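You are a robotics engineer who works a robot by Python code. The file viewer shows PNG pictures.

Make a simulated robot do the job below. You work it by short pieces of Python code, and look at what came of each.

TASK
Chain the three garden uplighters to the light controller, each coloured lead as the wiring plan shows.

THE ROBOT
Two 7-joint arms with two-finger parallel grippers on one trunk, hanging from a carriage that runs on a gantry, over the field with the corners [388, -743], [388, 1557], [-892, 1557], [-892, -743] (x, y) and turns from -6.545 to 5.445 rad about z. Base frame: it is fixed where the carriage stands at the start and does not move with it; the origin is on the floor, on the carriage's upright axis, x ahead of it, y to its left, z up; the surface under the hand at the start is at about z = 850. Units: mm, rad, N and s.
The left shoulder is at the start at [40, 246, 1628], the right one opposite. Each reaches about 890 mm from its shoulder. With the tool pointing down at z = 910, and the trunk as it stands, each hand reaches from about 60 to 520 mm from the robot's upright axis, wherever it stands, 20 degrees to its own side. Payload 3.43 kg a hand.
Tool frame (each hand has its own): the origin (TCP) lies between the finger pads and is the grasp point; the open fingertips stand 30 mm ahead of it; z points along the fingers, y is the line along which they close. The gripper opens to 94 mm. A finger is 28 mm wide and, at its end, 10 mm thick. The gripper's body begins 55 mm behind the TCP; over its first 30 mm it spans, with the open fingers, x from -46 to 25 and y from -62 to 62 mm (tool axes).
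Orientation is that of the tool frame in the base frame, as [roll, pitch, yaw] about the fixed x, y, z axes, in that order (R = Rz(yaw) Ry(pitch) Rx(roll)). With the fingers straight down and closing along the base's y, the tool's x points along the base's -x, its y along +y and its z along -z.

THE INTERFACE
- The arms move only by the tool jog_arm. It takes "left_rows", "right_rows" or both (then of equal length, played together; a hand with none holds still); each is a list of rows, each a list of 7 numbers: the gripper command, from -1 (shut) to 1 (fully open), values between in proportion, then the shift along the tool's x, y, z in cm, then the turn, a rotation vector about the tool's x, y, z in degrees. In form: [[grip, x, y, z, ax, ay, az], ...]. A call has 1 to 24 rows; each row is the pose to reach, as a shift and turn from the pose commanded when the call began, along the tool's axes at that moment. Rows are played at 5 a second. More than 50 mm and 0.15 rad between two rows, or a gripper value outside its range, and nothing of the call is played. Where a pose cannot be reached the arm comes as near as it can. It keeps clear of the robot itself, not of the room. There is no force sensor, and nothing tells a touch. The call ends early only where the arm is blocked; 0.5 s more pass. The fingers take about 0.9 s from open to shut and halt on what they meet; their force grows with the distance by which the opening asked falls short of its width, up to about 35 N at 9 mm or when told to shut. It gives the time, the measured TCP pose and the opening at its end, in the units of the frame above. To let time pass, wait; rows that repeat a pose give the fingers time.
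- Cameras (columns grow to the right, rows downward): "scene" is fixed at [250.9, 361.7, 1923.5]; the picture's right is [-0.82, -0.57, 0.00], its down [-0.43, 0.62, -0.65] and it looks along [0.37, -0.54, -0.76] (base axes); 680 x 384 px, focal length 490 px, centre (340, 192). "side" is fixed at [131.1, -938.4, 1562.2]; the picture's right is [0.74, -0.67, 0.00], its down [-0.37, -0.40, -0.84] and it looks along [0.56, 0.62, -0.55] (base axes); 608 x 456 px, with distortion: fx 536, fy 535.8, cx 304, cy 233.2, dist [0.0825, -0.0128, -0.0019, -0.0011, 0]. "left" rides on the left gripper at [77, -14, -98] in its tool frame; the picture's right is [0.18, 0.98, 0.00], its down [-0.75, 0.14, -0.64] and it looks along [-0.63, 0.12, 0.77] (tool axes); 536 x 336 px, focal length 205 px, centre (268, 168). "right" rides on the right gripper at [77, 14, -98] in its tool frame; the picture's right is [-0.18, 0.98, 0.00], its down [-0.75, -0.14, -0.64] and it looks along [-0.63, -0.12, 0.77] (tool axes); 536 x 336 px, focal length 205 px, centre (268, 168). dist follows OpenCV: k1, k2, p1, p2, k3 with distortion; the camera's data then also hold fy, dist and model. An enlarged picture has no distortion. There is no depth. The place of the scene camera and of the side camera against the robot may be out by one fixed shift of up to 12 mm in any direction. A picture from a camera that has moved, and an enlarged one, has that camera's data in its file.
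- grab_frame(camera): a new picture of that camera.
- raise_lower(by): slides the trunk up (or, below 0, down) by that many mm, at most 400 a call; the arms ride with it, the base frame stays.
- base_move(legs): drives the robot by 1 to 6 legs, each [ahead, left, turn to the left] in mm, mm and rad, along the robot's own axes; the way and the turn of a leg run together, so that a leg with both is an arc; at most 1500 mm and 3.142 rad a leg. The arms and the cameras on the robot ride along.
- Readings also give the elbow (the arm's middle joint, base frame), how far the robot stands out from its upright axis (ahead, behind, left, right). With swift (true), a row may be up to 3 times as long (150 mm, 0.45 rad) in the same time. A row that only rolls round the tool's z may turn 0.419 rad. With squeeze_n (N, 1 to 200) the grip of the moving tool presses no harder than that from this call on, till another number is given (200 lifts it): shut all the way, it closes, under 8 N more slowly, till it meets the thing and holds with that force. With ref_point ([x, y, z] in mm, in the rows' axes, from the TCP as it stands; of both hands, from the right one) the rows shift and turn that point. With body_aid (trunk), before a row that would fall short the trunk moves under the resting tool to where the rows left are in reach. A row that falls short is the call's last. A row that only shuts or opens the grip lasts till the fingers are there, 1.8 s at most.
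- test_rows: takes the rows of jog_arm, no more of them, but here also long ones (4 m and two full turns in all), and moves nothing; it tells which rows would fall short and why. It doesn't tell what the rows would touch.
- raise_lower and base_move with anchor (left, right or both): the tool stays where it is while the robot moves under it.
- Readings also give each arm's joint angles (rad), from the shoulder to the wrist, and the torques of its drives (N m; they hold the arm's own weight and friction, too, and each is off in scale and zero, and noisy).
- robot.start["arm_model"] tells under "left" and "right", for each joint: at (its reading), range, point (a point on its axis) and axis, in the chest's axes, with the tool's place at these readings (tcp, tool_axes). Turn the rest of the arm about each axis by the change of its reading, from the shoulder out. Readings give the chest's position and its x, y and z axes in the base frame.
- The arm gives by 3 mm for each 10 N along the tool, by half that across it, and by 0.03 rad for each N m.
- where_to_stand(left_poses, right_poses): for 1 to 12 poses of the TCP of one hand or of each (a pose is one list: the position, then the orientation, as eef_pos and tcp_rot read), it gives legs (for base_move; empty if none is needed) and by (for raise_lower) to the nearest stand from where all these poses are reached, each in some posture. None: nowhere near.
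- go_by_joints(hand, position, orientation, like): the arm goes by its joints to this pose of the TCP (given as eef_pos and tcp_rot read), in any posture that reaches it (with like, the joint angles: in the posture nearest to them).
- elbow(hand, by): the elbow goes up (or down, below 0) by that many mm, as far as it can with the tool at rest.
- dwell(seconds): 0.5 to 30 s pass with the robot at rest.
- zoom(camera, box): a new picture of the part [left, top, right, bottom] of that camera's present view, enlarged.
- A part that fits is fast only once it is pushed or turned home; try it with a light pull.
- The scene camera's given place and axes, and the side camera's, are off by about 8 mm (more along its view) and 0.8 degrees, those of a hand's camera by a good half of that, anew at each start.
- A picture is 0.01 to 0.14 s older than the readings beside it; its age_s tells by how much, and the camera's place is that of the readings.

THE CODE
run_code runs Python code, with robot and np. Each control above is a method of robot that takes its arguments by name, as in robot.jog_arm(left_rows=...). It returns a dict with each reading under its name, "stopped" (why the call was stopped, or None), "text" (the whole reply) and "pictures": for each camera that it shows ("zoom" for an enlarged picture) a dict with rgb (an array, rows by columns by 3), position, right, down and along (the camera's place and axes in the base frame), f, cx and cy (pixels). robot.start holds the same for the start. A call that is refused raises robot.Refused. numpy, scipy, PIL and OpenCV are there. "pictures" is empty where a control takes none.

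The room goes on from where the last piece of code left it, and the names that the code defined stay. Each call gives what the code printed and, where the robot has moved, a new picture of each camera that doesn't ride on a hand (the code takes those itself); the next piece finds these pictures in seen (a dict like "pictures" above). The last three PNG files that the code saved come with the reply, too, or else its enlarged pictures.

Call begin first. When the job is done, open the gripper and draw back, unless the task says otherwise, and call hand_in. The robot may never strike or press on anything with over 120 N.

Request:
begin()

```text
The code runs in /workdir/runs/start0.
time: 0.0
left_eef_pos: [500.9, 481.1, 1185.5]
left_tcp_rot: [3.141, 0.002, -3.14]
left_grip_width: 94.0
left_joint angles: [0.346, 0.194, 0.377, 1.4, 0.199, -1.796, -0.614]
left_joint torques: [18.89, 10.61, 1.56, 12.48, -0.03, -0.01, -0.04]
left_elbow: [179.5, 323.6, 1326.0]
right_eef_pos: [502.4, -401.0, 1166.2]
right_tcp_rot: [3.141, -0.001, 3.141]
right_grip_width: 94.2
right_joint angles: [0.276, 0.105, 0.276, 1.484, 0.108, -1.778, -0.398]
right_joint torques: [15.31, 4.76, 0.7, 9.24, 0.01, 0.01, 0.14]
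right_elbow: [160.4, -290.5, 1313.5]
trunk travel left (down, up): [-781.0, 0.0]
robot x, y, heading: [2.5, 0.7, 0.005]
stands out: [554.0, 94.0, 543.0, 463.0]
chest position: [0.5, -0.0, 1627.3]
chest axes: [[1.0, 0.0, 0.0], [0.0, 1.0, 0.0], [0.0, 0.0, 1.0]]
at 0 s; pictures: scene, side
```

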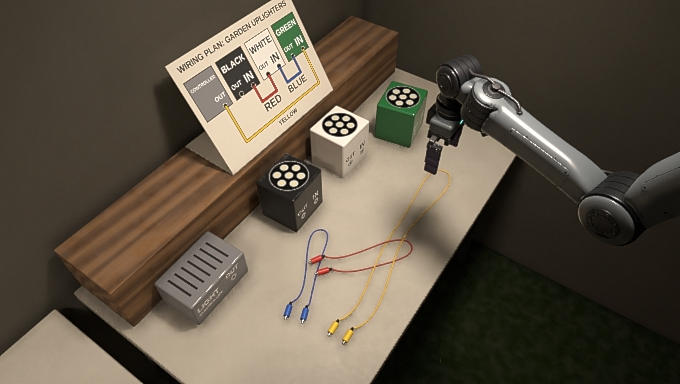

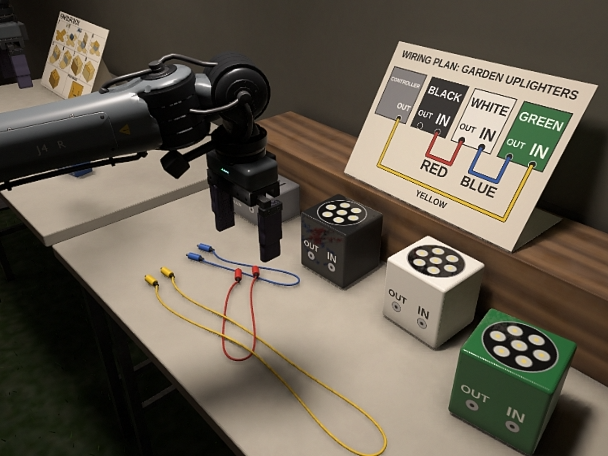

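```python
from PIL import Image
import cv2, json
print(robot.start.keys())
print(robot.start['arm_model'])
def save(p,name):
    Image.fromarray(np.asarray(p['rgb']).astype(np.uint8)).save(name)
z=robot.zoom(camera='side',box=[330,30,608,260]); save(z['pictures']['zoom'],'z1.png')
print({k:v for k,v in z['pictures']['zoom'].items() if k!='rgb'}, z['pictures']['zoom']['rgb'].shape)
z=robot.zoom(camera='scene',box=[260,200,430,360]); save(z['pictures']['zoom'],'z2.png')
z=robot.zoom(camera='scene',box=[140,60,450,340]); save(z['pictures']['zoom'],'z3.png')
print(z['text'])
```

```text
dict_keys(['stopped', 'text', 'time', 'left_eef_pos', 'left_tcp_rot', 'left_grip_width', 'left_joint angles', 'left_joint torques', 'left_elbow', 'right_eef_pos', 'right_tcp_rot', 'right_grip_width', 'right_joint angles', 'right_joint torques', 'right_elbow', 'trunk travel left (down, up)', 'robot x, y, heading', 'stands out', 'chest position', 'chest axes', 'pictures', 'arm_model'])
{'left': {'at': [0.34523, 0.19391, 0.37751, 1.39906, 0.19844, -1.79525, -0.61366], 'range': [[-1.15192, 2.96706], [-0.40143, 2.56563], [-2.56563, 2.56563], [0.03491, 2.51327], [-1.46608, 1.46608], [-2.00713, 2.00713], [-3.00197, 3.00197]], 'point': [[40.0, 173.2, 0.0], [40.0, 246.2, 0.0], [73.8, 265.8, -93.8], [179.1, 322.8, -300.9], [438.1, 437.0, -269.6], [500.4, 480.9, -252.2], [500.4, 480.9, -307.2]], 'axis': [[0.0, -1.0, 0.0], [0.941, 0.0, 0.3385], [-0.3321, -0.1928, 0.9233], [0.4075, -0.9122, -0.0439], [-0.1819, -0.1282, 0.9749], [0.5759, -0.8175, 0.0], [0.0, 0.0, 1.0]], 'slides': [False, False, False, False, False, False, False], 'tcp': [500.4, 480.9, -442.2], 'tool_axes': [[-1.0, -0.0001, 0.0], [-0.0001, 1.0, 0.0], [0.0, 0.0, -1.0]]}, 'right': {'at': [0.27594, 0.10402, 0.27541, 1.48318, 0.10769, -1.77797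, -0.39846], 'range': [[-1.15192, 2.96706], [-0.40143, 2.56563], [-2.56563, 2.56563], [0.03491, 2.51327], [-1.46608, 1.46608], [-2.00713, 2.00713], [-3.00197, 3.00197]], 'point': [[40.0, -173.2, 0.0], [40.0, -246.2, 0.0], [67.5, -256.7, -97.2], [160.5, -289.8, -315.2], [432.1, -371.1, -287.9], [502.5, -400.8, -271.8], [502.5, -400.8, -326.8]], 'axis': [[0.0, -1.0, 0.0], [-0.9622, 0.0, -0.2724], [0.271, -0.1039, -0.957], [-0.2888, -0.9571, 0.0221], [0.1895, -0.0798, -0.9786], [-0.3881, -0.9216, 0.0], [0.0, 0.0, -1.0]], 'slides': [False, False, False, False, False, False, False], 'tcp': [502.6, -400.8, -461.8], 'tool_axes': [[-1.0, 0.0001, 0.0], [0.0001, 1.0, 0.0], [0.0, 0.0, -1.0]]}}
{'position': array([ 131.1, -938.4, 1562.2]), 'right': array([ 0.74  , -0.6726,  0.    ]), 'down': array([-0.3669, -0.4037, -0.8381]), 'along': array([ 0.5637,  0.6202, -0.5455]), 'f': 1071.3, 'cx': -6.8, 'cy': 400.8, 'age_s': 0.082} (454, 608, 3)
1.37 times; it has an f, cx and cy of its own
at 0 s; pictures: z1.png, z2.png, z3.png
```

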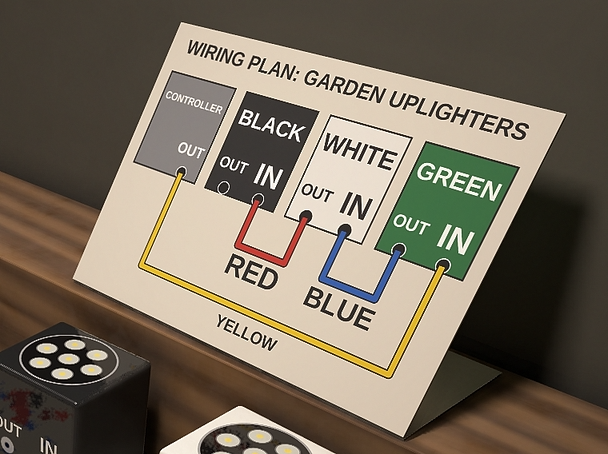

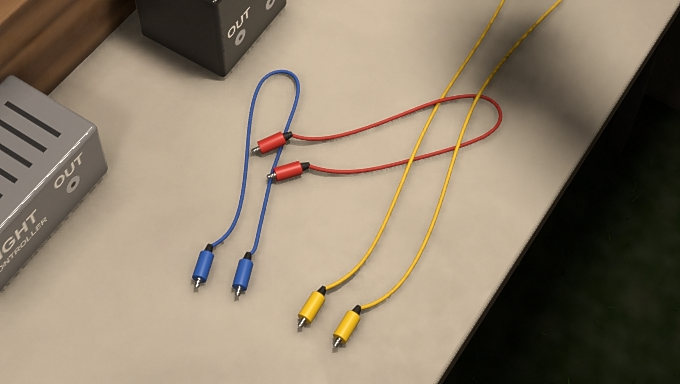

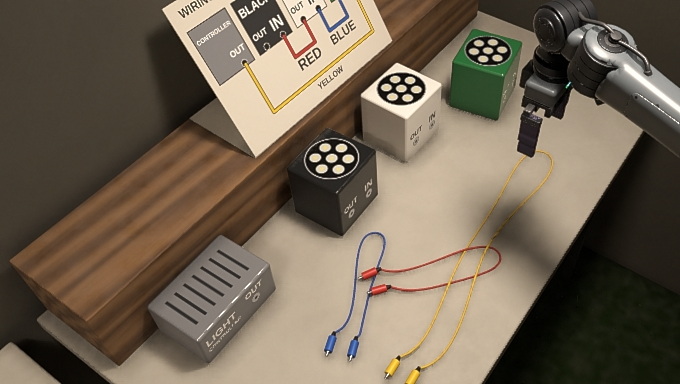

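```python
z=robot.zoom(camera='side',box=[130,220,310,380]); save(z['pictures']['zoom'],'z1.png')
z=robot.grab_frame(camera='right'); p=z['pictures']['right']; save(p,'z2.png')
print({k:v for k,v in p.items() if k!='rgb'})
z=robot.grab_frame(camera='left'); save(z['pictures']['left'],'z3.png')
for c in ['scene','side']:
    print({k:v for k,v in robot.start['pictures'][c].items() if k!='rgb'})
```

```text
{'position': array([ 426.1, -384.9, 1264.3]), 'right': array([0.1838, 0.983 , 0.001 ]), 'down': array([ 0.7537, -0.1416,  0.6418]), 'along': array([ 0.631 , -0.1173, -0.7669]), 'f': 204.9, 'cx': 268.0, 'cy': 168.0, 'age_s': 0.021}
{'position': array([ 250.9,  361.7, 1923.5]), 'right': array([-0.8226, -0.5686,  0.    ]), 'down': array([-0.4315,  0.6243, -0.6512]), 'along': array([ 0.3703, -0.5357, -0.7589]), 'f': 490.1, 'cx': 340.0, 'cy': 192.0, 'age_s': 0.065}
{'position': array([ 131.1, -938.4, 1562.2]), 'right': array([ 0.74  , -0.6726,  0.    ]), 'down': array([-0.3669, -0.4037, -0.8381]), 'along': array([ 0.5637,  0.6202, -0.5455]), 'f': 536.0, 'cx': 304.0, 'cy': 233.2, 'fy': 535.8, 'dist': array([ 0.0825, -0.0128, -0.0019, -0.0011,  0.    ]), 'model': 'radial', 'age_s': 0.082}
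at 0 s; pictures: z1.png, z2.png, z3.png
```

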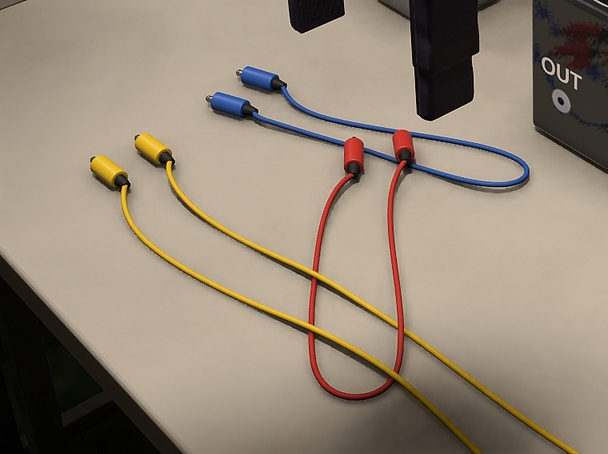

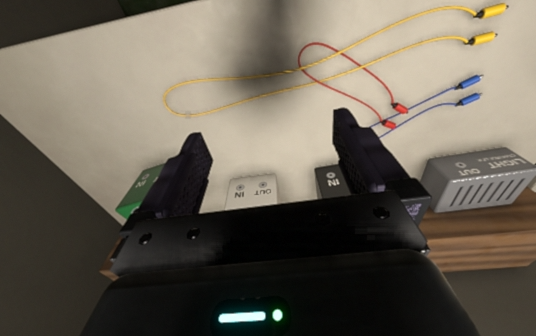

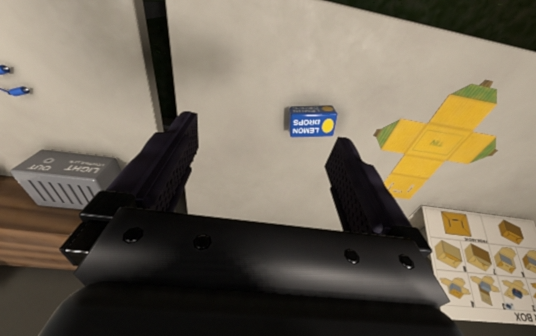

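```python
from scipy.spatial.transform import Rotation as Rot
def ray(p,u,v):
    if 'dist' in p and p.get('dist') is not None:
        K=np.array([[p['f'],0,p['cx']],[0,p.get('fy',p['f']),p['cy']],[0,0,1]])
        x,y=cv2.undistortPoints(np.array([[[u,v]]],float),K,np.array(p['dist']))[0,0]
    else:
        x=(u-p['cx'])/p['f']; y=(v-p['cy'])/p['f']
    d=np.array(p['right'])*x+np.array(p['down'])*y+np.array(p['along'])
    return np.array(p['position'],float), d/np.linalg.norm(d)
def onz(p,u,v,z):
    o,d=ray(p,u,v); return o+d*(z-o[2])/d[2]
def tri(obs):
    A=np.zeros((3,3));b=np.zeros(3);rs=[]
    for p,u,v in obs:
        o,d=ray(p,u,v);M=np.eye(3)-np.outer(d,d);A+=M;b+=M@o;rs.append((o,M))
    X=np.linalg.solve(A,b)
    return X,[round(float(np.linalg.norm(M@(X-o))),1) for o,M in rs]
def proj(p,X):
    d=np.array(X,float)-np.array(p['position']);z=d@np.array(p['along'])
    x=d@np.array(p['right'])/z;y=d@np.array(p['down'])/z
    if p.get('dist') is not None:
        k1,k2,p1,p2,k3=p['dist'];r2=x*x+y*y;s=1+k1*r2+k2*r2*r2
        x,y=x*s+2*p1*x*y+p2*(r2+2*x*x),y*s+p1*(r2+2*y*y)+2*p2*x*y
    return np.array([p['cx']+p['f']*x,p['cy']+p.get('fy',p['f'])*y])
np.set_printoptions(precision=1,suppress=True)
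S=robot.start['pictures']['scene'];D=robot.start['pictures']['side']
for n,a,b in [('y1',(333,328),(167,271)),('y2',(347,335),(151,280)),('b1',(288,311),(204,247)),('b2',(304,313),(194,256)),('r1',(316,259),(255,271)),('r2',(323,271),(238,274)),
  ('blkOUT',(301.5,213.5),(311,255)),('blkIN',(316,202),(332,268)),('wOUT',(350,163),(397,307)),('wIN',(362,154),(422,323)),('wtop',(339,125),(435,260)),('gtop',(403,96),(519,346)),('btop',(289,175),(341,213))]:
    print(n,tri([(S,*a),(D,*b)]))
print('ctrl',onz(S,236,277,885), onz(S,198,324,850),onz(S,249,269,850))
print('table',[onz(S,*q,850) for q in [(372,383),(518,155),(75,291),(140,383)]])
z=robot.zoom(camera='side',box=[290,180,500,350]); save(z['pictures']['zoom'],'z1.png')
z=robot.zoom(camera='side',box=[430,300,608,456]); save(z['pictures']['zoom'],'z2.png')
z=robot.zoom(camera='scene',box=[150,220,280,330]); save(z['pictures']['zoom'],'z3.png')
```

```text
y1 (array([546.4, -41.3, 852. ]), [3.6, 3.6])
y2 (array([507.9, -45.4, 851.3]), [5.8, 5.8])
b1 (array([658.8, -15.5, 851.2]), [4.4, 4.4])
b2 (array([622.5, -32.2, 852.5]), [5.7, 5.7])
r1 (array([ 689.6, -169.9,  852.2]), [5.2, 5.2])
r2 (array([ 655.5, -152.4,  850.8]), [4.1, 4.1])
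blkOUT (array([ 790. , -244. ,  888.2]), [7.1, 7.1])
blkIN (array([ 789.9, -304.4,  882.4]), [2.5, 2.5])
wOUT (array([ 793.5, -478.1,  884.9]), [3.6, 3.6])
wIN (array([ 791. , -535.6,  881.2]), [0.4, 0.4])
wtop (array([ 852.8, -506.6,  982.1]), [3.3, 3.3])
gtop (array([ 765.1, -721.3,  983.9]), [5.0, 5.0])
btop (array([ 847.2, -271.8,  982.6]), [4.7, 4.7])
ctrl [810.8  -3.7 885. ] [816.7 128.7 850. ] [818.4 -52.2 850. ]
table [array([408.2,  12.4, 850. ]), array([ 408.4, -832.2,  850. ]), array([1128.5,  238.6,  850. ]), array([821. , 297.7, 850. ])]
at 0 s; pictures: z1.png, z2.png, z3.png
```

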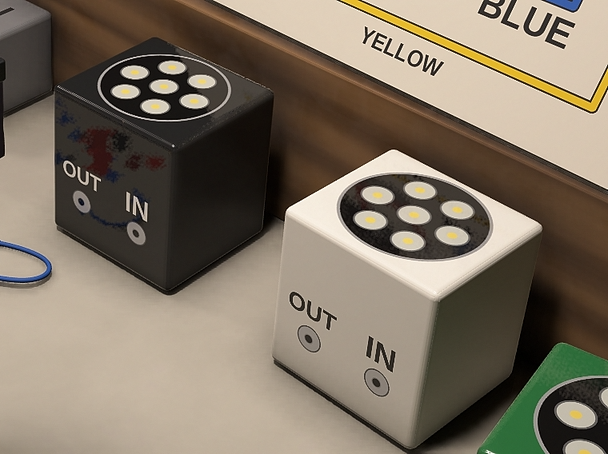

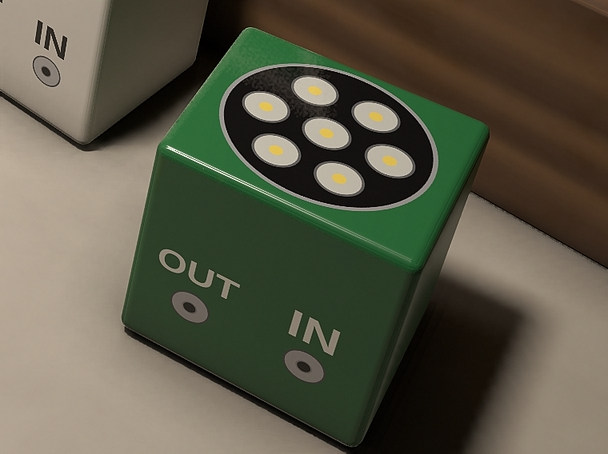

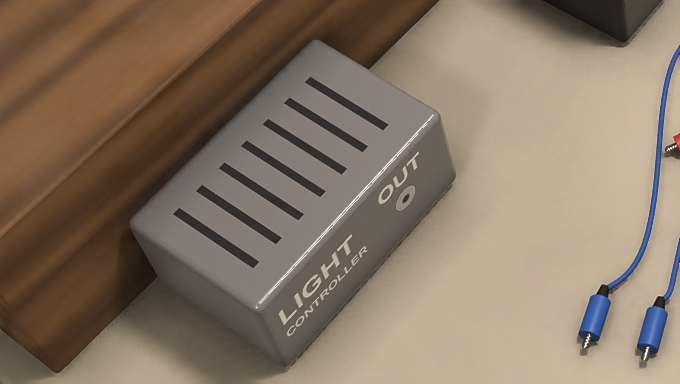

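```python
np.set_printoptions(precision=2,suppress=True)
last=dict(robot.start)
G={'left':1.0,'right':1.0}
def upd(r):
    for k,v in r.items():
        if k not in('pictures',): last[k]=v
    return r
def pose(h,r=None):
    r=r or last
    return np.array(r[h+'_eef_pos'],float), Rot.from_euler('xyz',r[h+'_tcp_rot']).as_matrix()
R0=np.diag([-1.,1,-1])
def ori(yaw,tilt,roll=0):
    # fingers down, leaning 'tilt' deg toward heading 'yaw'
    return Rot.from_euler('z',yaw,degrees=True).as_matrix()@Rot.from_euler('x',roll,degrees=True).as_matrix()@Rot.from_euler('y',-tilt,degrees=True).as_matrix()@R0
def rpy(R): return Rot.from_matrix(R).as_euler('xyz').tolist()
print(ori(0,25))
def P(p,R): return list(map(float,p))+rpy(R)
for ps in [[P([530,-60,885],ori(95,25)),P([770,0,910],ori(0,25))],[P([660,-750,910],ori(0,25)),P([510,-60,885],ori(95,25))],[P([750,-480,910],ori(0,25)),P([750,-300,910],ori(0,25)),P([660,-170,885],ori(50,25))]]:
    print(robot.where_to_stand(right_poses=ps)['text'])
z=robot.zoom(camera='side',box=[205,295,275,370]); save(z['pictures']['zoom'],'z1.png')
z=robot.zoom(camera='scene',box=[360,225,420,280]); save(z['pictures']['zoom'],'z2.png')
z=robot.zoom(camera='right',box=[290,30,420,140]); save(z['pictures']['zoom'],'z3.png');print(z.keys())
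```

```text
[[-0.91  0.    0.42]
 [ 0.    1.    0.  ]
 [-0.42  0.   -0.91]]
legs: [[75.0, 75.0, 0.0], [0.0, 0.0, 0.262]]
by: -400.0
legs: [[75.0, -225.0, 0.0]]
by: -400.0
legs: [[75.0, -75.0, 0.0], [0.0, 0.0, 0.262]]
by: -400.0
dict_keys(['stopped', 'text', '3.05 times; it has an f, cx and cy of its own', 'pictures'])
at 0 s; pictures: scene, side, z1.png, z2.png, z3.png
```

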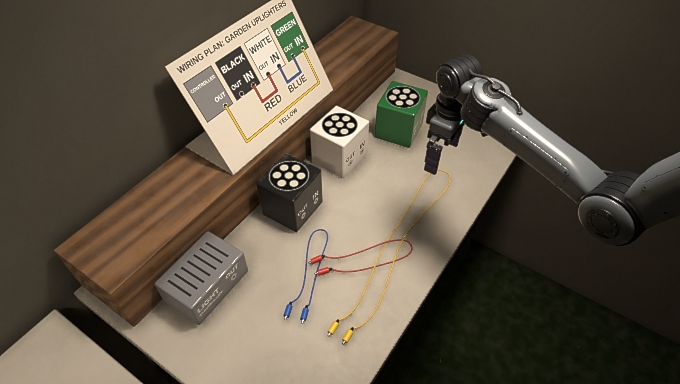

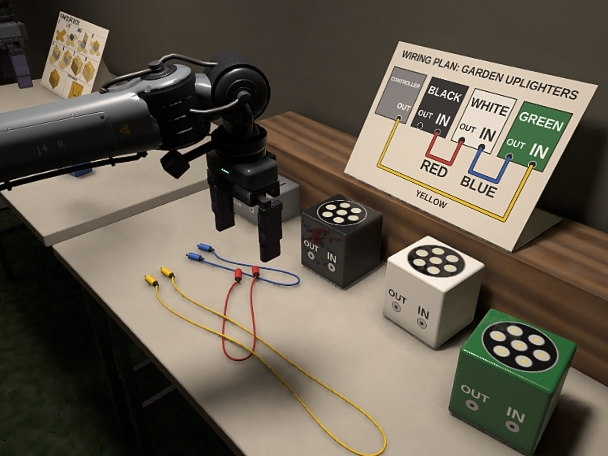

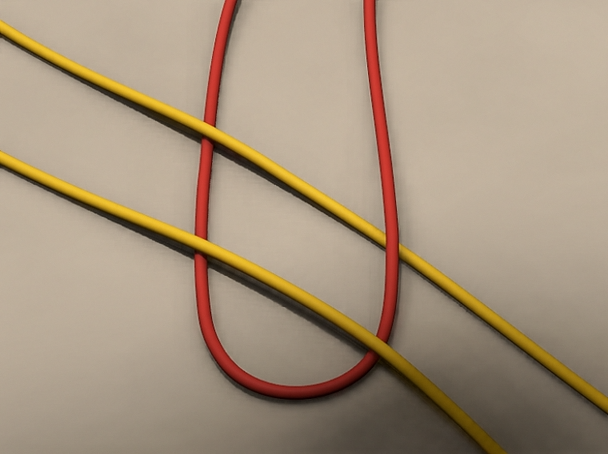

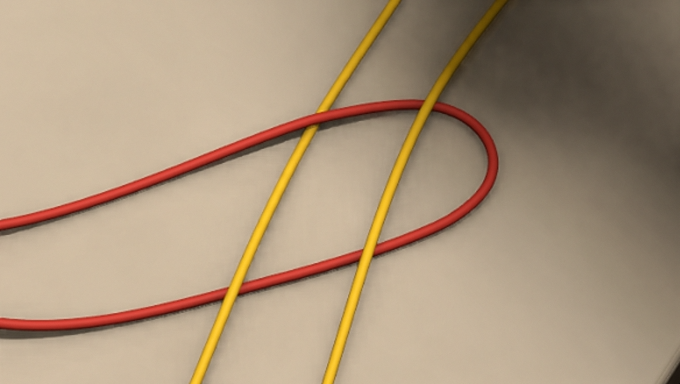

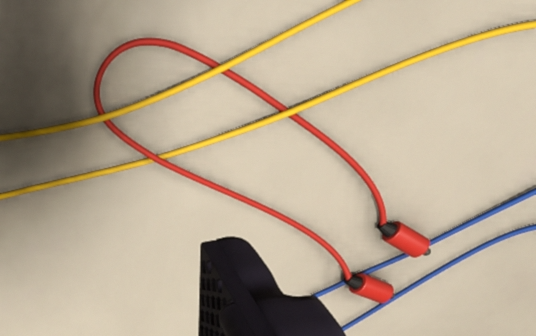

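```python
CMD={}
def status(r=None):
    r=r or last
    for h in('left','right'):
        print(h,np.array(r[h+'_eef_pos']),'w',r[h+'_grip_width'],'q',np.array(r[h+'_joint angles']),'elb',np.array(r[h+'_elbow']))
    print('base',r['robot x, y, heading'],'chest',r['chest position'],'t',r['time'],'stopped',r['stopped'])
def mkrows(h,p,R,grip,step,astep,start=None):
    p0,Rr=start if start is not None else pose(h)
    d=Rr.T@(np.array(p,float)-p0); rv=Rot.from_matrix(Rr.T@R).as_rotvec()
    n=int(max(1,np.ceil(np.linalg.norm(d)/step),np.ceil(np.linalg.norm(rv)/astep)))
    return d,rv,n
def move(h,p,R=None,grip=None,step=30,astep=0.11,fix=True,**kw):
    if R is None: R=pose(h)[1]
    if grip is not None: G[h]=grip
    for it in range(6):
        d,rv,n=mkrows(h,p,R,G[h],step,astep)
        m=min(n,24)
        rows=[[G[h]]+list(d*(i+1)/n/10)+list(np.degrees(rv)*(i+1)/n) for i in range(m)]
        rows=[[float(x) for x in r_] for r_ in rows]
        r=upd(robot.jog_arm(**{h+'_rows':rows},**kw))
        if r['stopped']: print('STOPPED',r['stopped']);break
        if m==n: break
    pp,RR=pose(h); e=np.array(p)-pp; ea=np.degrees(np.linalg.norm(Rot.from_matrix(RR.T@R).as_rotvec()))
    if np.linalg.norm(e)>2 or ea>1: print('move err',h,e,ea, r['text'][:300] if np.linalg.norm(e)>6 else '')
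    return r
def test(h,p,R):
    d,rv,n=mkrows(h,p,R,G[h],30,.11); n=min(n,24)
    rows=[[float(x) for x in [G[h]]+list(d*(i+1)/n/10)+list(np.degrees(rv)*(i+1)/n)] for i in range(n)]
    return robot.test_rows(**{h+'_rows':rows})['text']
r=upd(robot.base_move(legs=[[130,-150,0]])); status()
r=upd(robot.raise_lower(by=-200,anchor='both')); status(); print(r['text'])
```

```text
left [ 592.6  369.4 1184.5] w 94.0 q [ 0.35  0.19  0.38  1.4   0.2  -1.8  -0.61] elb [ 271.8  212.2 1328.9]
right [ 596.8 -511.1 1165.6] w 94.2 q [ 0.28  0.1   0.28  1.48  0.11 -1.78 -0.4 ] elb [ 254.9 -401.5 1312.6]
base [96.9, -112.2, -0.003] chest [94.3, -110.2, 1628.3] t 5.9 stopped stopped in leg 1: the robot was blocked (the scanner: something stands in the base's way); the commanded pose is now the measured one
left [ 592.6  369.4 1184.6] w 94.0 q [ 0.35  0.19  0.38  1.4   0.2  -1.8  -0.61] elb [ 271.8  212.2 1328.9]
right [ 596.8 -511.1 1165.6] w 94.2 q [ 0.28  0.1   0.28  1.48  0.11 -1.78 -0.4 ] elb [ 254.9 -401.5 1312.6]
base [96.9, -112.2, -0.003] chest [94.3, -110.2, 1628.3] t 6.4 stopped None
time: 6.4
left_eef_pos: [592.6, 369.4, 1184.6]
left_tcp_rot: [3.141, 0.002, -3.14]
left_grip_width: 94.0
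left_joint angles: [0.346, 0.194, 0.377, 1.4, 0.199, -1.796, -0.614]
left_joint torques: [19.07, 10.91, 1.38, 12.55, 0.01, 0.0, -0.03]
left_elbow: [271.8, 212.2, 1328.9]
right_eef_pos: [596.8, -511.1, 1165.6]
right_tcp_rot: [3.141, -0.001, 3.141]
right_grip_width: 94.2
right_joint angles: [0.276, 0.105, 0.276, 1.484, 0.108, -1.778, -0.398]
right_joint torques: [15.33, 4.67, 0.64, 9.23, -0.03, -0.01, 0.13]
right_elbow: [254.9, -401.5, 1312.6]
right hand out of reach, approached as far as the arm can: row 1
trunk travel left (down, up): [-781.0, 0.0]
robot x, y, heading: [96.9, -112.2, -0.003]
stands out: [554.0, 94.0, 543.0, 463.0]
chest position: [94.3, -110.2, 1628.3]
chest axes: [[1.0, 0.0001, 0.0], [-0.0001, 1.0, 0.0], [0.0, 0.0, 1.0]]
at 6 s; pictures: scene, side
```

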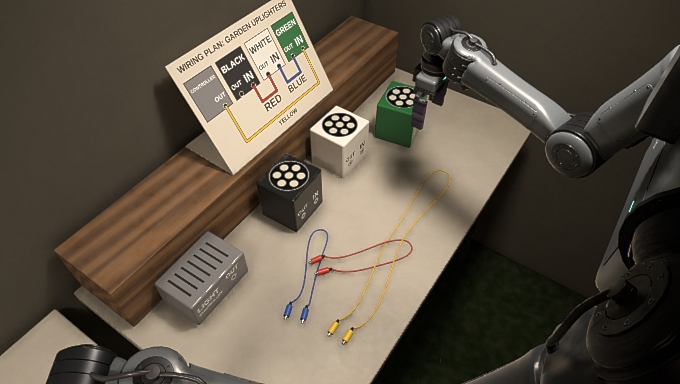

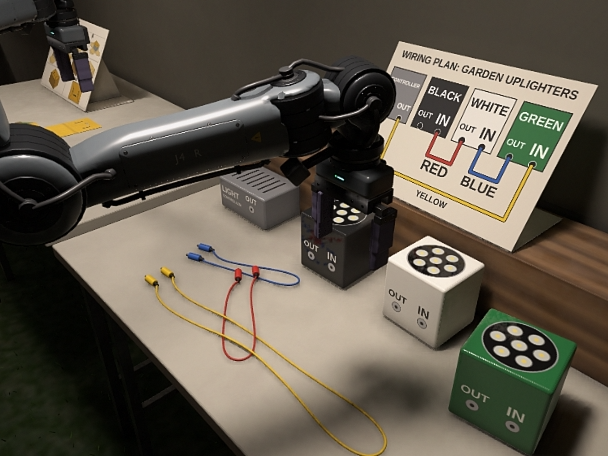

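```python
r=upd(robot.base_move(legs=[[-17,0,0]])); status()
move('right',[600,-450,1260],ori(0,30)); move('left',[560,250,1280],ori(0,30)); status()
r=upd(robot.raise_lower(by=-150)); status()
```

```text
left [ 577.7  371.6 1184.4] w 94.0 q [ 0.35  0.19  0.38  1.4   0.2  -1.8  -0.61] elb [ 256.6  214.1 1325. ]
right [ 580.  -511.1 1166.5] w 94.2 q [ 0.28  0.1   0.28  1.48  0.11 -1.78 -0.4 ] elb [ 236.2 -399.4 1312.7]
base [78.1, -110.0, -0.001] chest [77.1, -109.5, 1628.1] t 7.4 stopped None
left [ 559.9  249.  1281.4] w 94.0 q [ 0.09 -0.16  0.36  2.08  0.24 -1.62 -0.64] elb [ 175.3   95.4 1297.5]
right [ 601.4 -449.5 1259.1] w 94.2 q [ 0.13 -0.14  0.32  1.94  0.11 -1.52 -0.46] elb [ 189.9 -315.5 1298.4]
base [78.1, -109.9, -0.001] chest [77.1, -109.3, 1628.1] t 10.6 stopped None
left [ 559.7  248.3 1132.1] w 94.0 q [ 0.09 -0.16  0.36  2.08  0.24 -1.62 -0.63] elb [ 175.8   92.  1146.1]
right [ 599.8 -448.6 1111.8] w 94.2 q [ 0.14 -0.14  0.3   1.94  0.21 -1.52 -0.53] elb [ 192.6 -320.8 1149.4]
base [78.1, -110.0, -0.001] chest [78.3, -111.3, 1478.4] t 12.9 stopped None
at 13 s; pictures: scene, side
```

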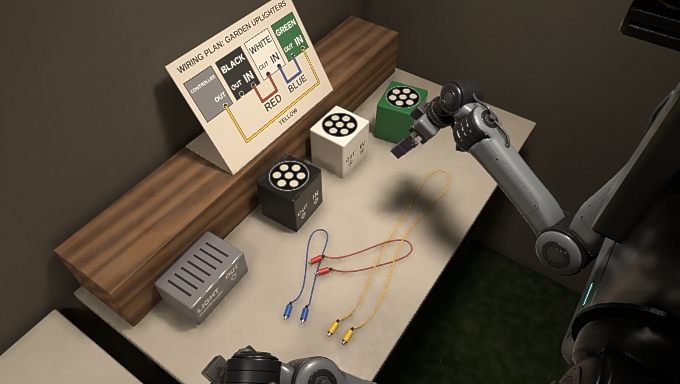

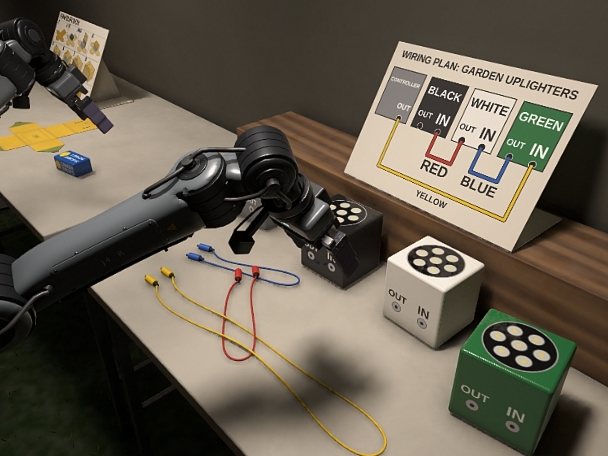

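```python
move('right',[620,-450,1220],ori(0,30)); move('left',[580,200,1300],ori(0,30))
r=upd(robot.raise_lower(by=-170)); status()
def grab(h,name=None):
    p=robot.grab_frame(camera=h)['pictures'][h]
    if name: save(p,name)
    return p
def zoom(h,box,name=None):
    p=robot.zoom(camera=h,box=[float(b) for b in box])['pictures']['zoom']
    if name: save(p,name)
    return p
print(test('right',[700,-500,960],ori(0,30)))
move('right',[700,-500,960],ori(0,30)); status()
p=grab('right','z1.png')
print(proj(p,[792,-478,885]),proj(p,[792,-535,885]))
q=zoom('right',[170,80,350,200],'z2.png')
```

```text
move err right [ 1.9 -0.1 14.7] 0.3068121085928894 time: 14.2
left_eef_pos: [560.2, 248.1, 1130.9]
left_tcp_rot: [3.14, 0.52, -3.14]
left_grip_width: 94.0
left_joint angles: [0.089, -0.161, 0.363, 2.079, 0.239, -1.621, -0.632]
left_joint torques: [13.15, 2.28, -2.1, 11.99, -0.42, 0.43, -0.06]
left_elbow: [179.0, 94.2, 1147.0]
right_eef_pos: [618.1, 
move err left [ 13.7 -32.2 112.3] 0.18264871594757243 time: 15.2
left_eef_pos: [566.3, 232.2, 1187.7]
left_tcp_rot: [3.14, 0.522, -3.14]
left_grip_width: 94.0
left_joint angles: [0.138, -0.035, 0.237, 2.149, 0.272, -1.775, -0.499]
left_joint torques: [14.8, 2.48, 0.77, 11.29, -0.26, 0.47, -0.09]
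left_elbow: [192.3, 129.4, 1145.4]
left hand out of reach
left [ 566.8  232.2 1017.7] w 94.0 q [ 0.14 -0.03  0.23  2.15  0.28 -1.77 -0.5 ] elb [194.  135.2 978. ]
right [ 617.7 -448.8 1034. ] w 94.2 q [ 0.29 -0.03  0.25  2.    0.12 -1.77 -0.37] elb [ 241.2 -355.7  993.5]
base [78.1, -110.0, -0.001] chest [77.7, -110.6, 1310.3] t 17.8 stopped None
every row is in reach
left [ 566.7  232.4 1017.3] w 94.0 q [ 0.14 -0.03  0.23  2.15  0.28 -1.77 -0.5 ] elb [193.8 131.6 979.2]
right [ 701.  -501.2  960.1] w 94.2 q [ 0.46 -0.04  0.41  1.56  0.08 -1.48 -0.49] elb [ 291.5 -355.6 1018.7]
base [78.1, -110.0, -0.001] chest [77.6, -110.5, 1310.2] t 19.3 stopped None
[293.5  126.31] [245.08 134.31]
at 19 s; pictures: scene, side, z1.png, z2.png
```

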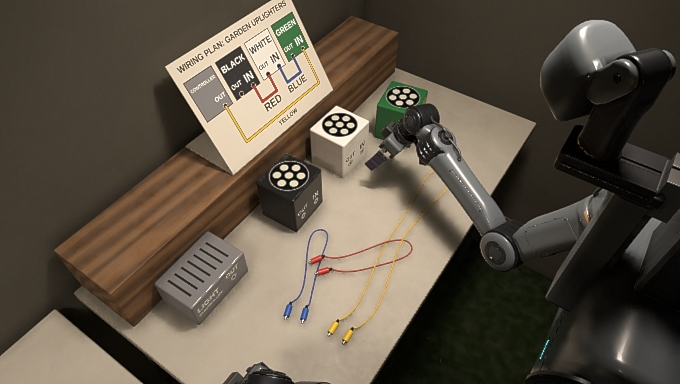

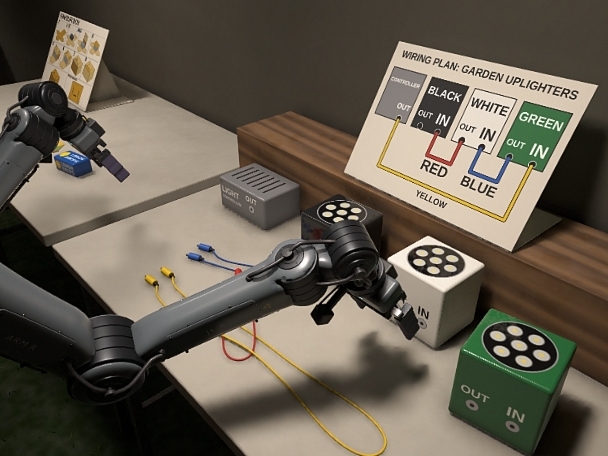

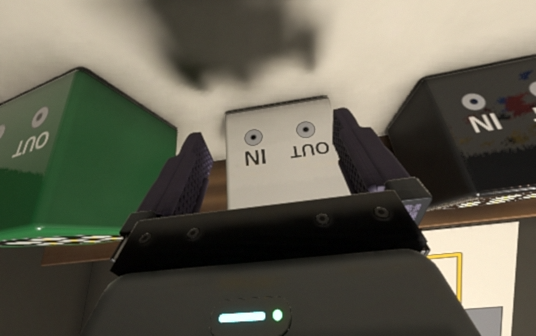

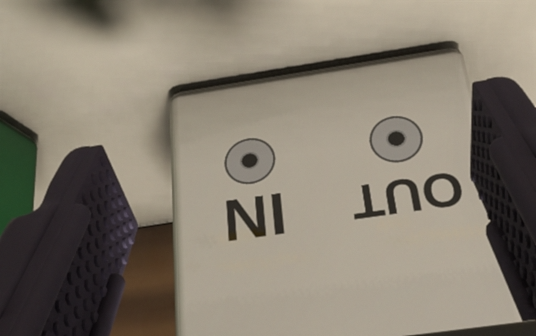

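```python
_move=move
class Short(Exception): pass
def move(h,p,R=None,grip=None,**kw):
    r=_move(h,p,R,grip,**kw)
    if r['stopped'] or np.linalg.norm(pose(h)[0]-np.array(p))>6: raise Short(r['text'][-600:])
    return r
SOCK={'wOUT':[792,-470,885],'wIN':[792,-530,885],'bOUT':[790,-240,885],'bIN':[790,-300,885],'gOUT':[700,-690,885],'gIN':[700,-750,885],'cOUT':[811,0,885]}
SOCK={k:np.array(v,float) for k,v in SOCK.items()}
def find_hole(q,uv,rpx,tol):
    g=cv2.GaussianBlur(cv2.cvtColor(np.asarray(q['rgb']).astype(np.uint8),cv2.COLOR_RGB2GRAY),(0,0),1.2)
    best=[]
    for t in range(20,150,4):
        cs,_=cv2.findContours((g<t).astype(np.uint8),cv2.RETR_LIST,cv2.CHAIN_APPROX_NONE)
        for c in cs:
            if len(c)<15: continue
            a=cv2.contourArea(c)
            if not(0.25*np.pi*rpx**2<a<2.0*np.pi*rpx**2): continue
            (x,y),(A,B),an=cv2.fitEllipse(c)
            if np.hypot(x-uv[0],y-uv[1])>tol or abs(a/(np.pi*A*B/4)-1)>0.04 or min(A,B)/max(A,B)<0.35: continue
            m1=np.zeros_like(g);m2=np.zeros_like(g)
            cv2.ellipse(m1,((x,y),(A*.6,B*.6),an),1,-1)
            cv2.ellipse(m2,((x,y),(A*2.4,B*2.4),an),1,-1);cv2.ellipse(m2,((x,y),(A*1.5,B*1.5),an),0,-1)
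            i,o=g[m1>0].mean(),g[m2>0]
            if o.mean()-i<25 or o.std()>0.25*(o.mean()-i): continue
            best.append((abs(t-(i+o.mean())/2),x,y,A,B))
    if not best: return None
    best.sort(); return best[0][1:]
def toolcam(h,p):
    # camera picture pose -> rotation matrix and position
    return np.array(p['position'],float),np.array([p['right'],p['down'],p['along']],float).T
OBS=[]
def look_sock(h,names,corr=None,tolmm=22,show=None):
    p=grab(h); out={}
    pc=corr(h,p) if corr else p
    for n in names:
        X=SOCK[n]; d=(X-pc['position'])@pc['along']
        if d<60: continue
        uv=proj(pc,X)
        if not(12<uv[0]<524 and 10<uv[1]<326): continue
        l=np.clip(uv[0]-45,0,536-90);t=np.clip(uv[1]-28,0,336-56)
        q=zoom(h,[l,t,l+90,t+56]); qc=corr(h,q) if corr else q
        f=find_hole(q,proj(qc,X),3.5*q['f']/d,tolmm*q['f']/d)
        if show: save(q,show+n+'.png')
        if f is None: continue
        xy=((f[0]-q['cx'])/q['f'],(f[1]-q['cy'])/q['f'])
        OBS.append(dict(h=h,n=n,xy=xy,pos=np.array(q['position'],float),R=toolcam(h,q)[1],view=last['time'],q={k:v for k,v in q.items() if k!='rgb'},uv=f[:2]))
        out[n]=np.round([f[0],f[1],f[2]*d/q['f'],f[3]*d/q['f']],1).tolist()
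    return out
print(look_sock('right',SOCK,show='s_'))
q=zoom('right',[250,100,340,156]);print({k:v for k,v in q.items() if k!='rgb'},q['rgb'].shape)
```

```text
{'wOUT': [299.3, 193.8, 5.7, 6.7], 'wIN': [292.7, 189.8, 5.7, 6.7], 'bIN': [318.0, 195.3, 5.3, 8.0], 'gOUT': [233.7, 202.1, 3.1, 6.9]}
{'position': array([ 585.1, -486.3, 1007.6]), 'right': array([0.16, 0.98, 0.09]), 'down': array([ 0.33, -0.14,  0.93]), 'along': array([ 0.93, -0.12, -0.35]), 'f': 1220.3, 'cx': 107.2, 'cy': 406.2, 'age_s': 0.025} (336, 536, 3)
at 19 s; pictures: s_wIN.png, s_bIN.png, s_gOUT.png
```

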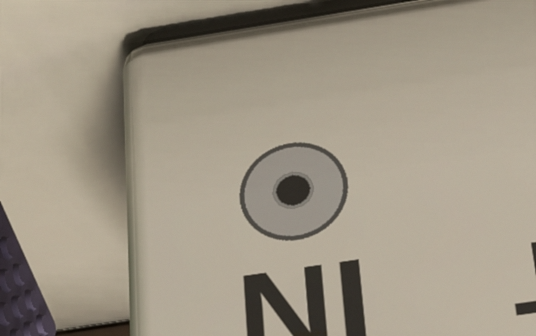

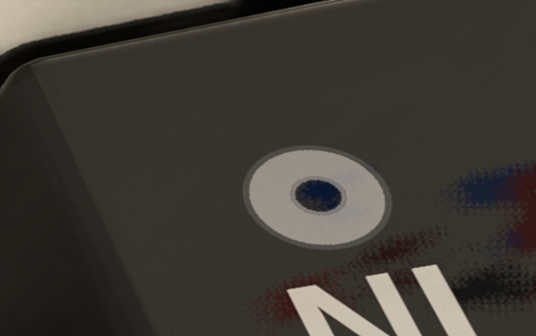

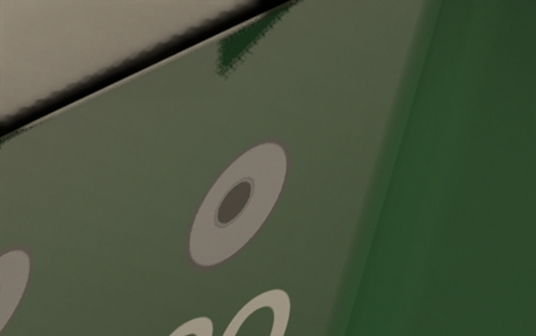

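```python
views=[([700,-500,990],(0,10,0)),([680,-520,950],(25,35,0)),([660,-430,940],(-25,45,0)),([620,-600,960],(-20,30,0)),([600,-700,960],(0,25,0)),([600,-680,1000],(-5,15,15)),([600,-560,960],(10,40,-20)),
([700,-400,970],(35,25,0)),([710,-280,960],(0,30,0)),([680,-270,950],(10,45,20)),([700,-220,980],(-15,20,-15)),([700,-100,970],(35,30,0)),([700,-30,960],(10,35,0))]
for p_,o_ in views:
    try:
        move('right',p_,ori(*o_))
    except Short as e:
        print('short',p_,str(e)[-200:])
    print(p_,o_,look_sock('right',SOCK))
status()
```

```text
[700, -500, 990] (0, 10, 0) {'wOUT': [288.7, 172.2, 4.5, 6.7], 'wIN': [280.2, 168.1, 4.6, 6.7], 'bOUT': [413.4, 160.7, 3.9, 9.5], 'bIN': [312.4, 170.8, 4.1, 8.5]}
[680, -520, 950] (25, 35, 0) {'wOUT': [304.0, 198.1, 5.5, 6.4], 'wIN': [308.1, 197.4, 5.9, 6.7], 'bOUT': [301.8, 189.2, 4.4, 6.5], 'cOUT': [276.9, 189.7, 3.6, 6.6]}
[660, -430, 940] (-25, 45, 0) {'wOUT': [270.5, 201.2, 5.9, 6.6], 'wIN': [264.1, 197.0, 5.3, 6.4], 'bIN': [294.8, 217.6, 6.3, 9.6]}
move err right [-2.4  0.8  0.6] 0.6275060952330038 
[620, -600, 960] (-20, 30, 0) {'wOUT': [296.9, 190.7, 5.9, 8.5], 'gOUT': [271.3, 192.7, 4.0, 6.5]}
move err right [ 2.7 -0.1  0.1] 0.5248054575388943 
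[600, -700, 960] (0, 25, 0) {'wOUT': [292.0, 181.5, 5.4, 7.8], 'gOUT': [286.3, 185.9, 5.5, 6.7], 'gIN': [299.1, 207.3, 5.1, 6.4]}
STOPPED stopped in row 3 (right hand): the arm was blocked (arm near the robot's body); the commanded pose is now the measured one
move err right [-0.8  2.9  7.2] 4.011576547304182 time: 30.2
left_eef_pos: [567.0, 233.8, 1018.5]
left_tcp_rot: [3.14, 0.52, -3.14]
left_grip_width: 94.0
left_joint angles: [0.138, -0.03, 0.232, 2.149, 0.284, -1.777, -0.504]
left_joint torques: [14.29, 1.97, 0.01, 11.02, -0.23, 0.53, -0.03]
left_elbow: [192.3, 134.8, 975.9]
right_eef_pos: [600.8, -
short [600, -680, 1000] 307.2]
chest axes: [[1.0, 0.0001, 0.0], [-0.0001, 1.0, 0.0], [0.0, 0.0, 1.0]]
stopped in row 3 (right hand): the arm was blocked (arm near the robot's body); the commanded pose is now the measured one
[600, -680, 1000] (-5, 15, 15) {'wOUT': [291.0, 171.0, 4.8, 7.5], 'bIN': [413.7, 170.7, 4.4, 9.0], 'gOUT': [289.5, 175.5, 4.8, 6.6], 'gIN': [310.3, 199.1, 4.4, 6.4]}
move err right [2.3 0.5 0.8] 0.14033990036615723 
[600, -560, 960] (10, 40, -20) {'wOUT': [278.0, 201.5, 6.1, 6.5], 'wIN': [279.2, 199.9, 6.1, 6.5], 'bOUT': [283.9, 202.8, 6.0, 6.9], 'bIN': [277.0, 202.9, 6.0, 6.8], 'gOUT': [279.6, 213.3, 5.5, 6.4], 'gIN': [318.4, 241.0, 5.1, 6.2]}
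move err right [-2.5  2.2 -1.2] 0.28665081415743404 
[700, -400, 970] (35, 25, 0) {'wOUT': [307.8, 198.5, 5.2, 7.4], 'wIN': [304.6, 195.6, 5.3, 8.7], 'bIN': [305.0, 192.8, 4.4, 6.3], 'cOUT': [285.2, 186.1, 3.0, 6.6]}
[710, -280, 960] (0, 30, 0) {'wOUT': [277.3, 189.5, 5.1, 7.0], 'wIN': [264.7, 186.9, 4.7, 7.1], 'bOUT': [306.7, 182.9, 5.5, 6.8], 'bIN': [299.4, 189.1, 5.6, 6.6]}
[680, -270, 950] (10, 45, 20) {'wOUT': [310.3, 194.0, 6.2, 7.3], 'wIN': [169.7, 197.1, 6.2, 7.6], 'bOUT': [315.8, 186.2, 6.2, 6.6], 'bIN': [316.6, 190.5, 6.2, 6.6], 'cOUT': [310.3, 190.5, 5.5, 6.5]}
move err right [ 0.7  1.7 -0.8] 0.18066292402746933 
[700, -220, 980] (-15, 20, -15) {'wOUT': [254.9, 172.7, 3.4, 6.5], 'wIN': [249.7, 170.1, 2.9, 6.3], 'bOUT': [269.9, 169.2, 4.8, 6.8], 'bIN': [267.6, 175.4, 4.3, 6.5]}
move err right [ 1.5 -1.3 -1.2] 0.44741305511070867 
[700, -100, 970] (35, 30, 0) {'bOUT': [323.4, 203.8, 5.5, 9.0], 'cOUT': [307.2, 199.4, 4.7, 6.2]}
move err right [-1.5  1.3  1.8] 0.7302390498656882 
[700, -30, 960] (10, 35, 0) {'bOUT': [274.5, 191.0, 5.5, 7.3], 'cOUT': [311.6, 195.1, 5.8, 6.5]}
left [ 567.1  233.7 1018.4] w 94.0 q [ 0.14 -0.03  0.23  2.15  0.28 -1.77 -0.5 ] elb [194.8 131.9 977.9]
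right [701.5 -31.3 958.2] w 94.2 q [ 0.68 -0.09 -0.77  1.26 -0.23 -1.32  0.86] elb [ 345.9 -303.7 1062.8]
base [78.1, -110.0, -0.001] chest [76.5, -109.9, 1308.3] t 44.0 stopped None
at 44 s; pictures: scene, side, 120_zoom.png, 123_zoom.png, 124_zoom.png
```

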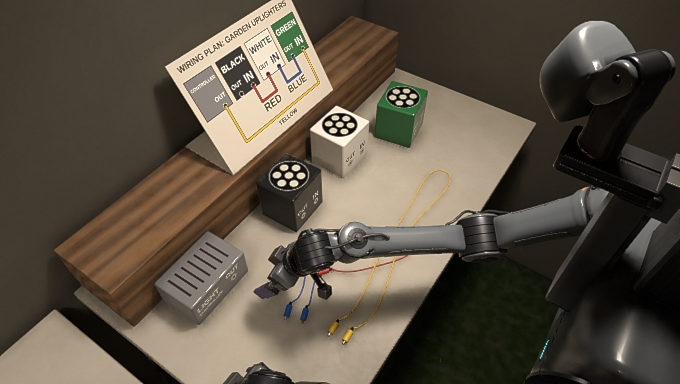

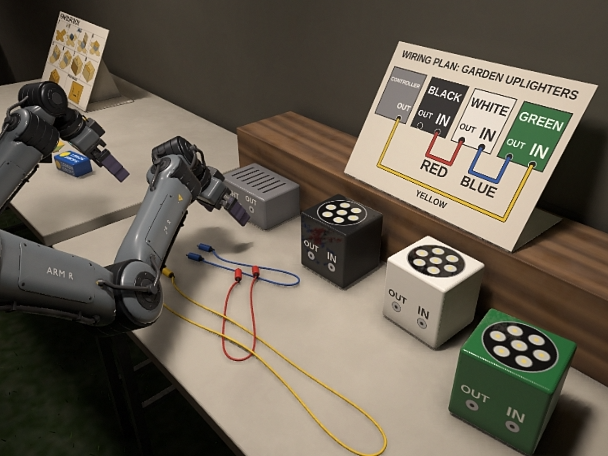

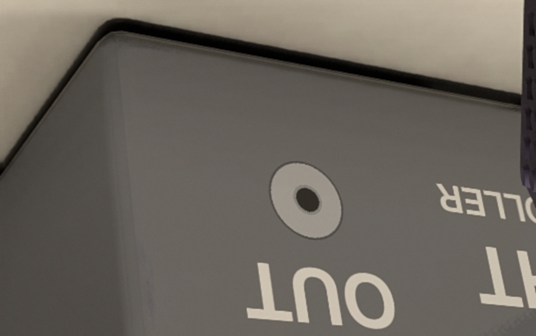

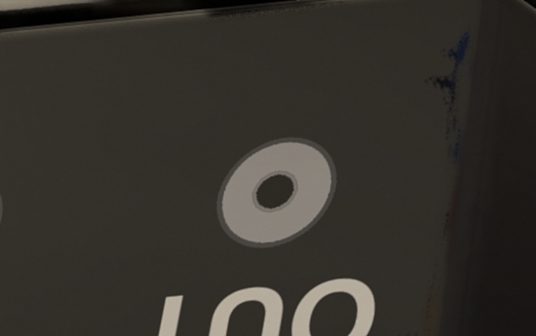

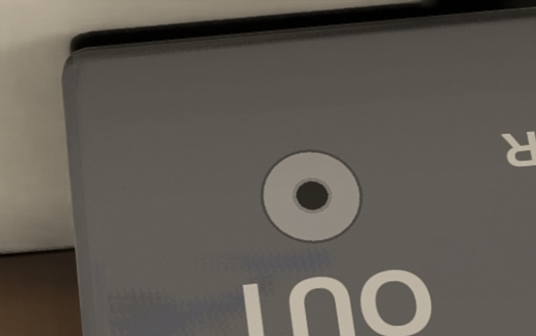

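```python
from scipy.optimize import least_squares
CAL={'left':np.zeros(6),'right':np.zeros(6)}
def bundle(obs,verbose=True):
    names=sorted({o['n'] for o in obs}); vs=sorted({(o['h'],o['view']) for o in obs})
    def unpack(x):
        cal={'right':x[:6],'left':x[6:12]}
        Xs={n:x[12+3*i:15+3*i] for i,n in enumerate(names)}
        k=12+3*len(names); V={v:x[k+6*i:k+6*i+6] for i,v in enumerate(vs)}
        return cal,Xs,V
    def res(x):
        cal,Xs,V=unpack(x); r=[]
        Rc={h:Rot.from_rotvec(cal[h][3:]/1000).as_matrix() for h in cal}
        Rv={v:Rot.from_rotvec(V[v][3:]/1000).as_matrix() for v in vs}
        for o in obs:
            c=cal[o['h']];k=(o['h'],o['view']);v=V[k]
            R=Rv[k]@o['R']; pos=o['pos']+v[:3]+R@c[:3]; R=R@Rc[o['h']]
            d=R.T@(Xs[o['n']]-pos)
            r+= [(d[0]/d[2]-o['xy'][0])/0.0008,(d[1]/d[2]-o['xy'][1])/0.0008]
        for v in vs: r+=list(V[v][:3]/0.8)+list(V[v][3:]/2.0)
        for h in cal: r+=list(cal[h][:3]/4)+list(cal[h][3:]/7)
        return np.array(r)
    x0=np.concatenate([CAL['right'],CAL['left']]+[SOCK[n] for n in names]+[np.zeros(6)]*len(vs))
    s=least_squares(res,x0,loss='soft_l1',f_scale=2.5)
    cal,Xs,V=unpack(s.x); sd=np.sqrt(np.diag(np.linalg.pinv(s.jac.T@s.jac)))
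    r=res(s.x)[:2*len(obs)].reshape(-1,2)
    if verbose:
        print('cal',cal,'sd',sd[:12])
        for i,n in enumerate(names): print(n,Xs[n],sd[12+3*i:15+3*i])
        print('rms',np.sqrt((r**2).mean()),'out',[(obs[i]['n'],obs[i]['view'],r[i]) for i in np.where(np.abs(r).max(1)>3)[0]])
        print('view sd',np.array(list(V.values())).std(0))
    return cal,Xs,V,r
cal,Xs,V,r=bundle(OBS)
```

```text
cal {'right': array([-0.67,  0.18, -6.99, -3.64,  5.42, -1.16]), 'left': array([ 0.,  0.,  0., -0.,  0.,  0.])} sd [0.82 1.12 0.79 1.91 1.6  1.33 4.   4.   4.   7.   7.   7.  ]
bIN [ 782.9  -293.9   894.89] [0.83 0.87 1.11]
bOUT [ 780.59 -234.03  894.86] [0.88 0.84 1.13]
cOUT [806.01   8.59 894.69] [1.41 1.16 1.28]
gIN [ 703.79 -743.71  895.19] [1.21 1.02 1.34]
gOUT [ 693.3  -684.93  895.24] [1.   0.91 1.21]
wIN [ 783.6  -524.49  894.95] [0.9  0.89 1.15]
wOUT [ 784.87 -464.55  894.95] [0.84 0.9  1.12]
rms 0.11928901383985349 out []
view sd [0.47 0.38 0.39 0.59 0.56 0.55]
at 44 s; pictures: none, as the robot has not moved
```

```python
CAL.update(cal); SOCK.update({k:v.copy() for k,v in Xs.items()})
def corr(h,p):
    q=dict(p); pos,R=toolcam(h,p); c=CAL[h]
    q['position']=pos+R@c[:3]; R=R@Rot.from_rotvec(c[3:]/1000).as_matrix()
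    q['right'],q['down'],q['along']=R[:,0],R[:,1],R[:,2]
    return q
def cgrab(h,name=None): return corr(h,grab(h,name))
def zat(h,X,w=90,name=None,p=None):
    p=p or cgrab(h); uv=proj(p,X); hh=w*336/536
    l=np.clip(uv[0]-w/2,0,536-w);t=np.clip(uv[1]-hh/2,0,336-hh)
    return corr(h,zoom(h,[l,t,l+w,t+hh],name))
def big(p,name,k=2,marks=()):
    im=cv2.resize(np.asarray(p['rgb']).astype(np.uint8),None,fx=k,fy=k,interpolation=cv2.INTER_CUBIC)
    for X in marks:
        u=(proj(p,X)+0.5)*k-0.5; cv2.drawMarker(im,(int(round(u[0])),int(round(u[1]))),(0,255,0),cv2.MARKER_CROSS,12,1)
    Image.fromarray(im).save(name)
move('right',[690,-120,960],ori(50,0)); status()
pa=cgrab('right','z1.png')
qa=zat('right',[672,-152,860],120); big(qa,'z2.png')
```

```text
left [ 567.2  233.6 1018.4] w 94.0 q [ 0.14 -0.03  0.23  2.15  0.28 -1.77 -0.5 ] elb [194.8 131.9 977.9]
right [ 688.5 -120.2  960.4] w 94.2 q [ 0.95 -0.29  0.03  0.68 -1.18 -1.77  0.52] elb [ 399.2 -261.2 1142. ]
base [78.1, -110.0, -0.001] chest [76.6, -110.0, 1307.9] t 46.7 stopped None
at 47 s; pictures: scene, side, z1.png, z2.png
```

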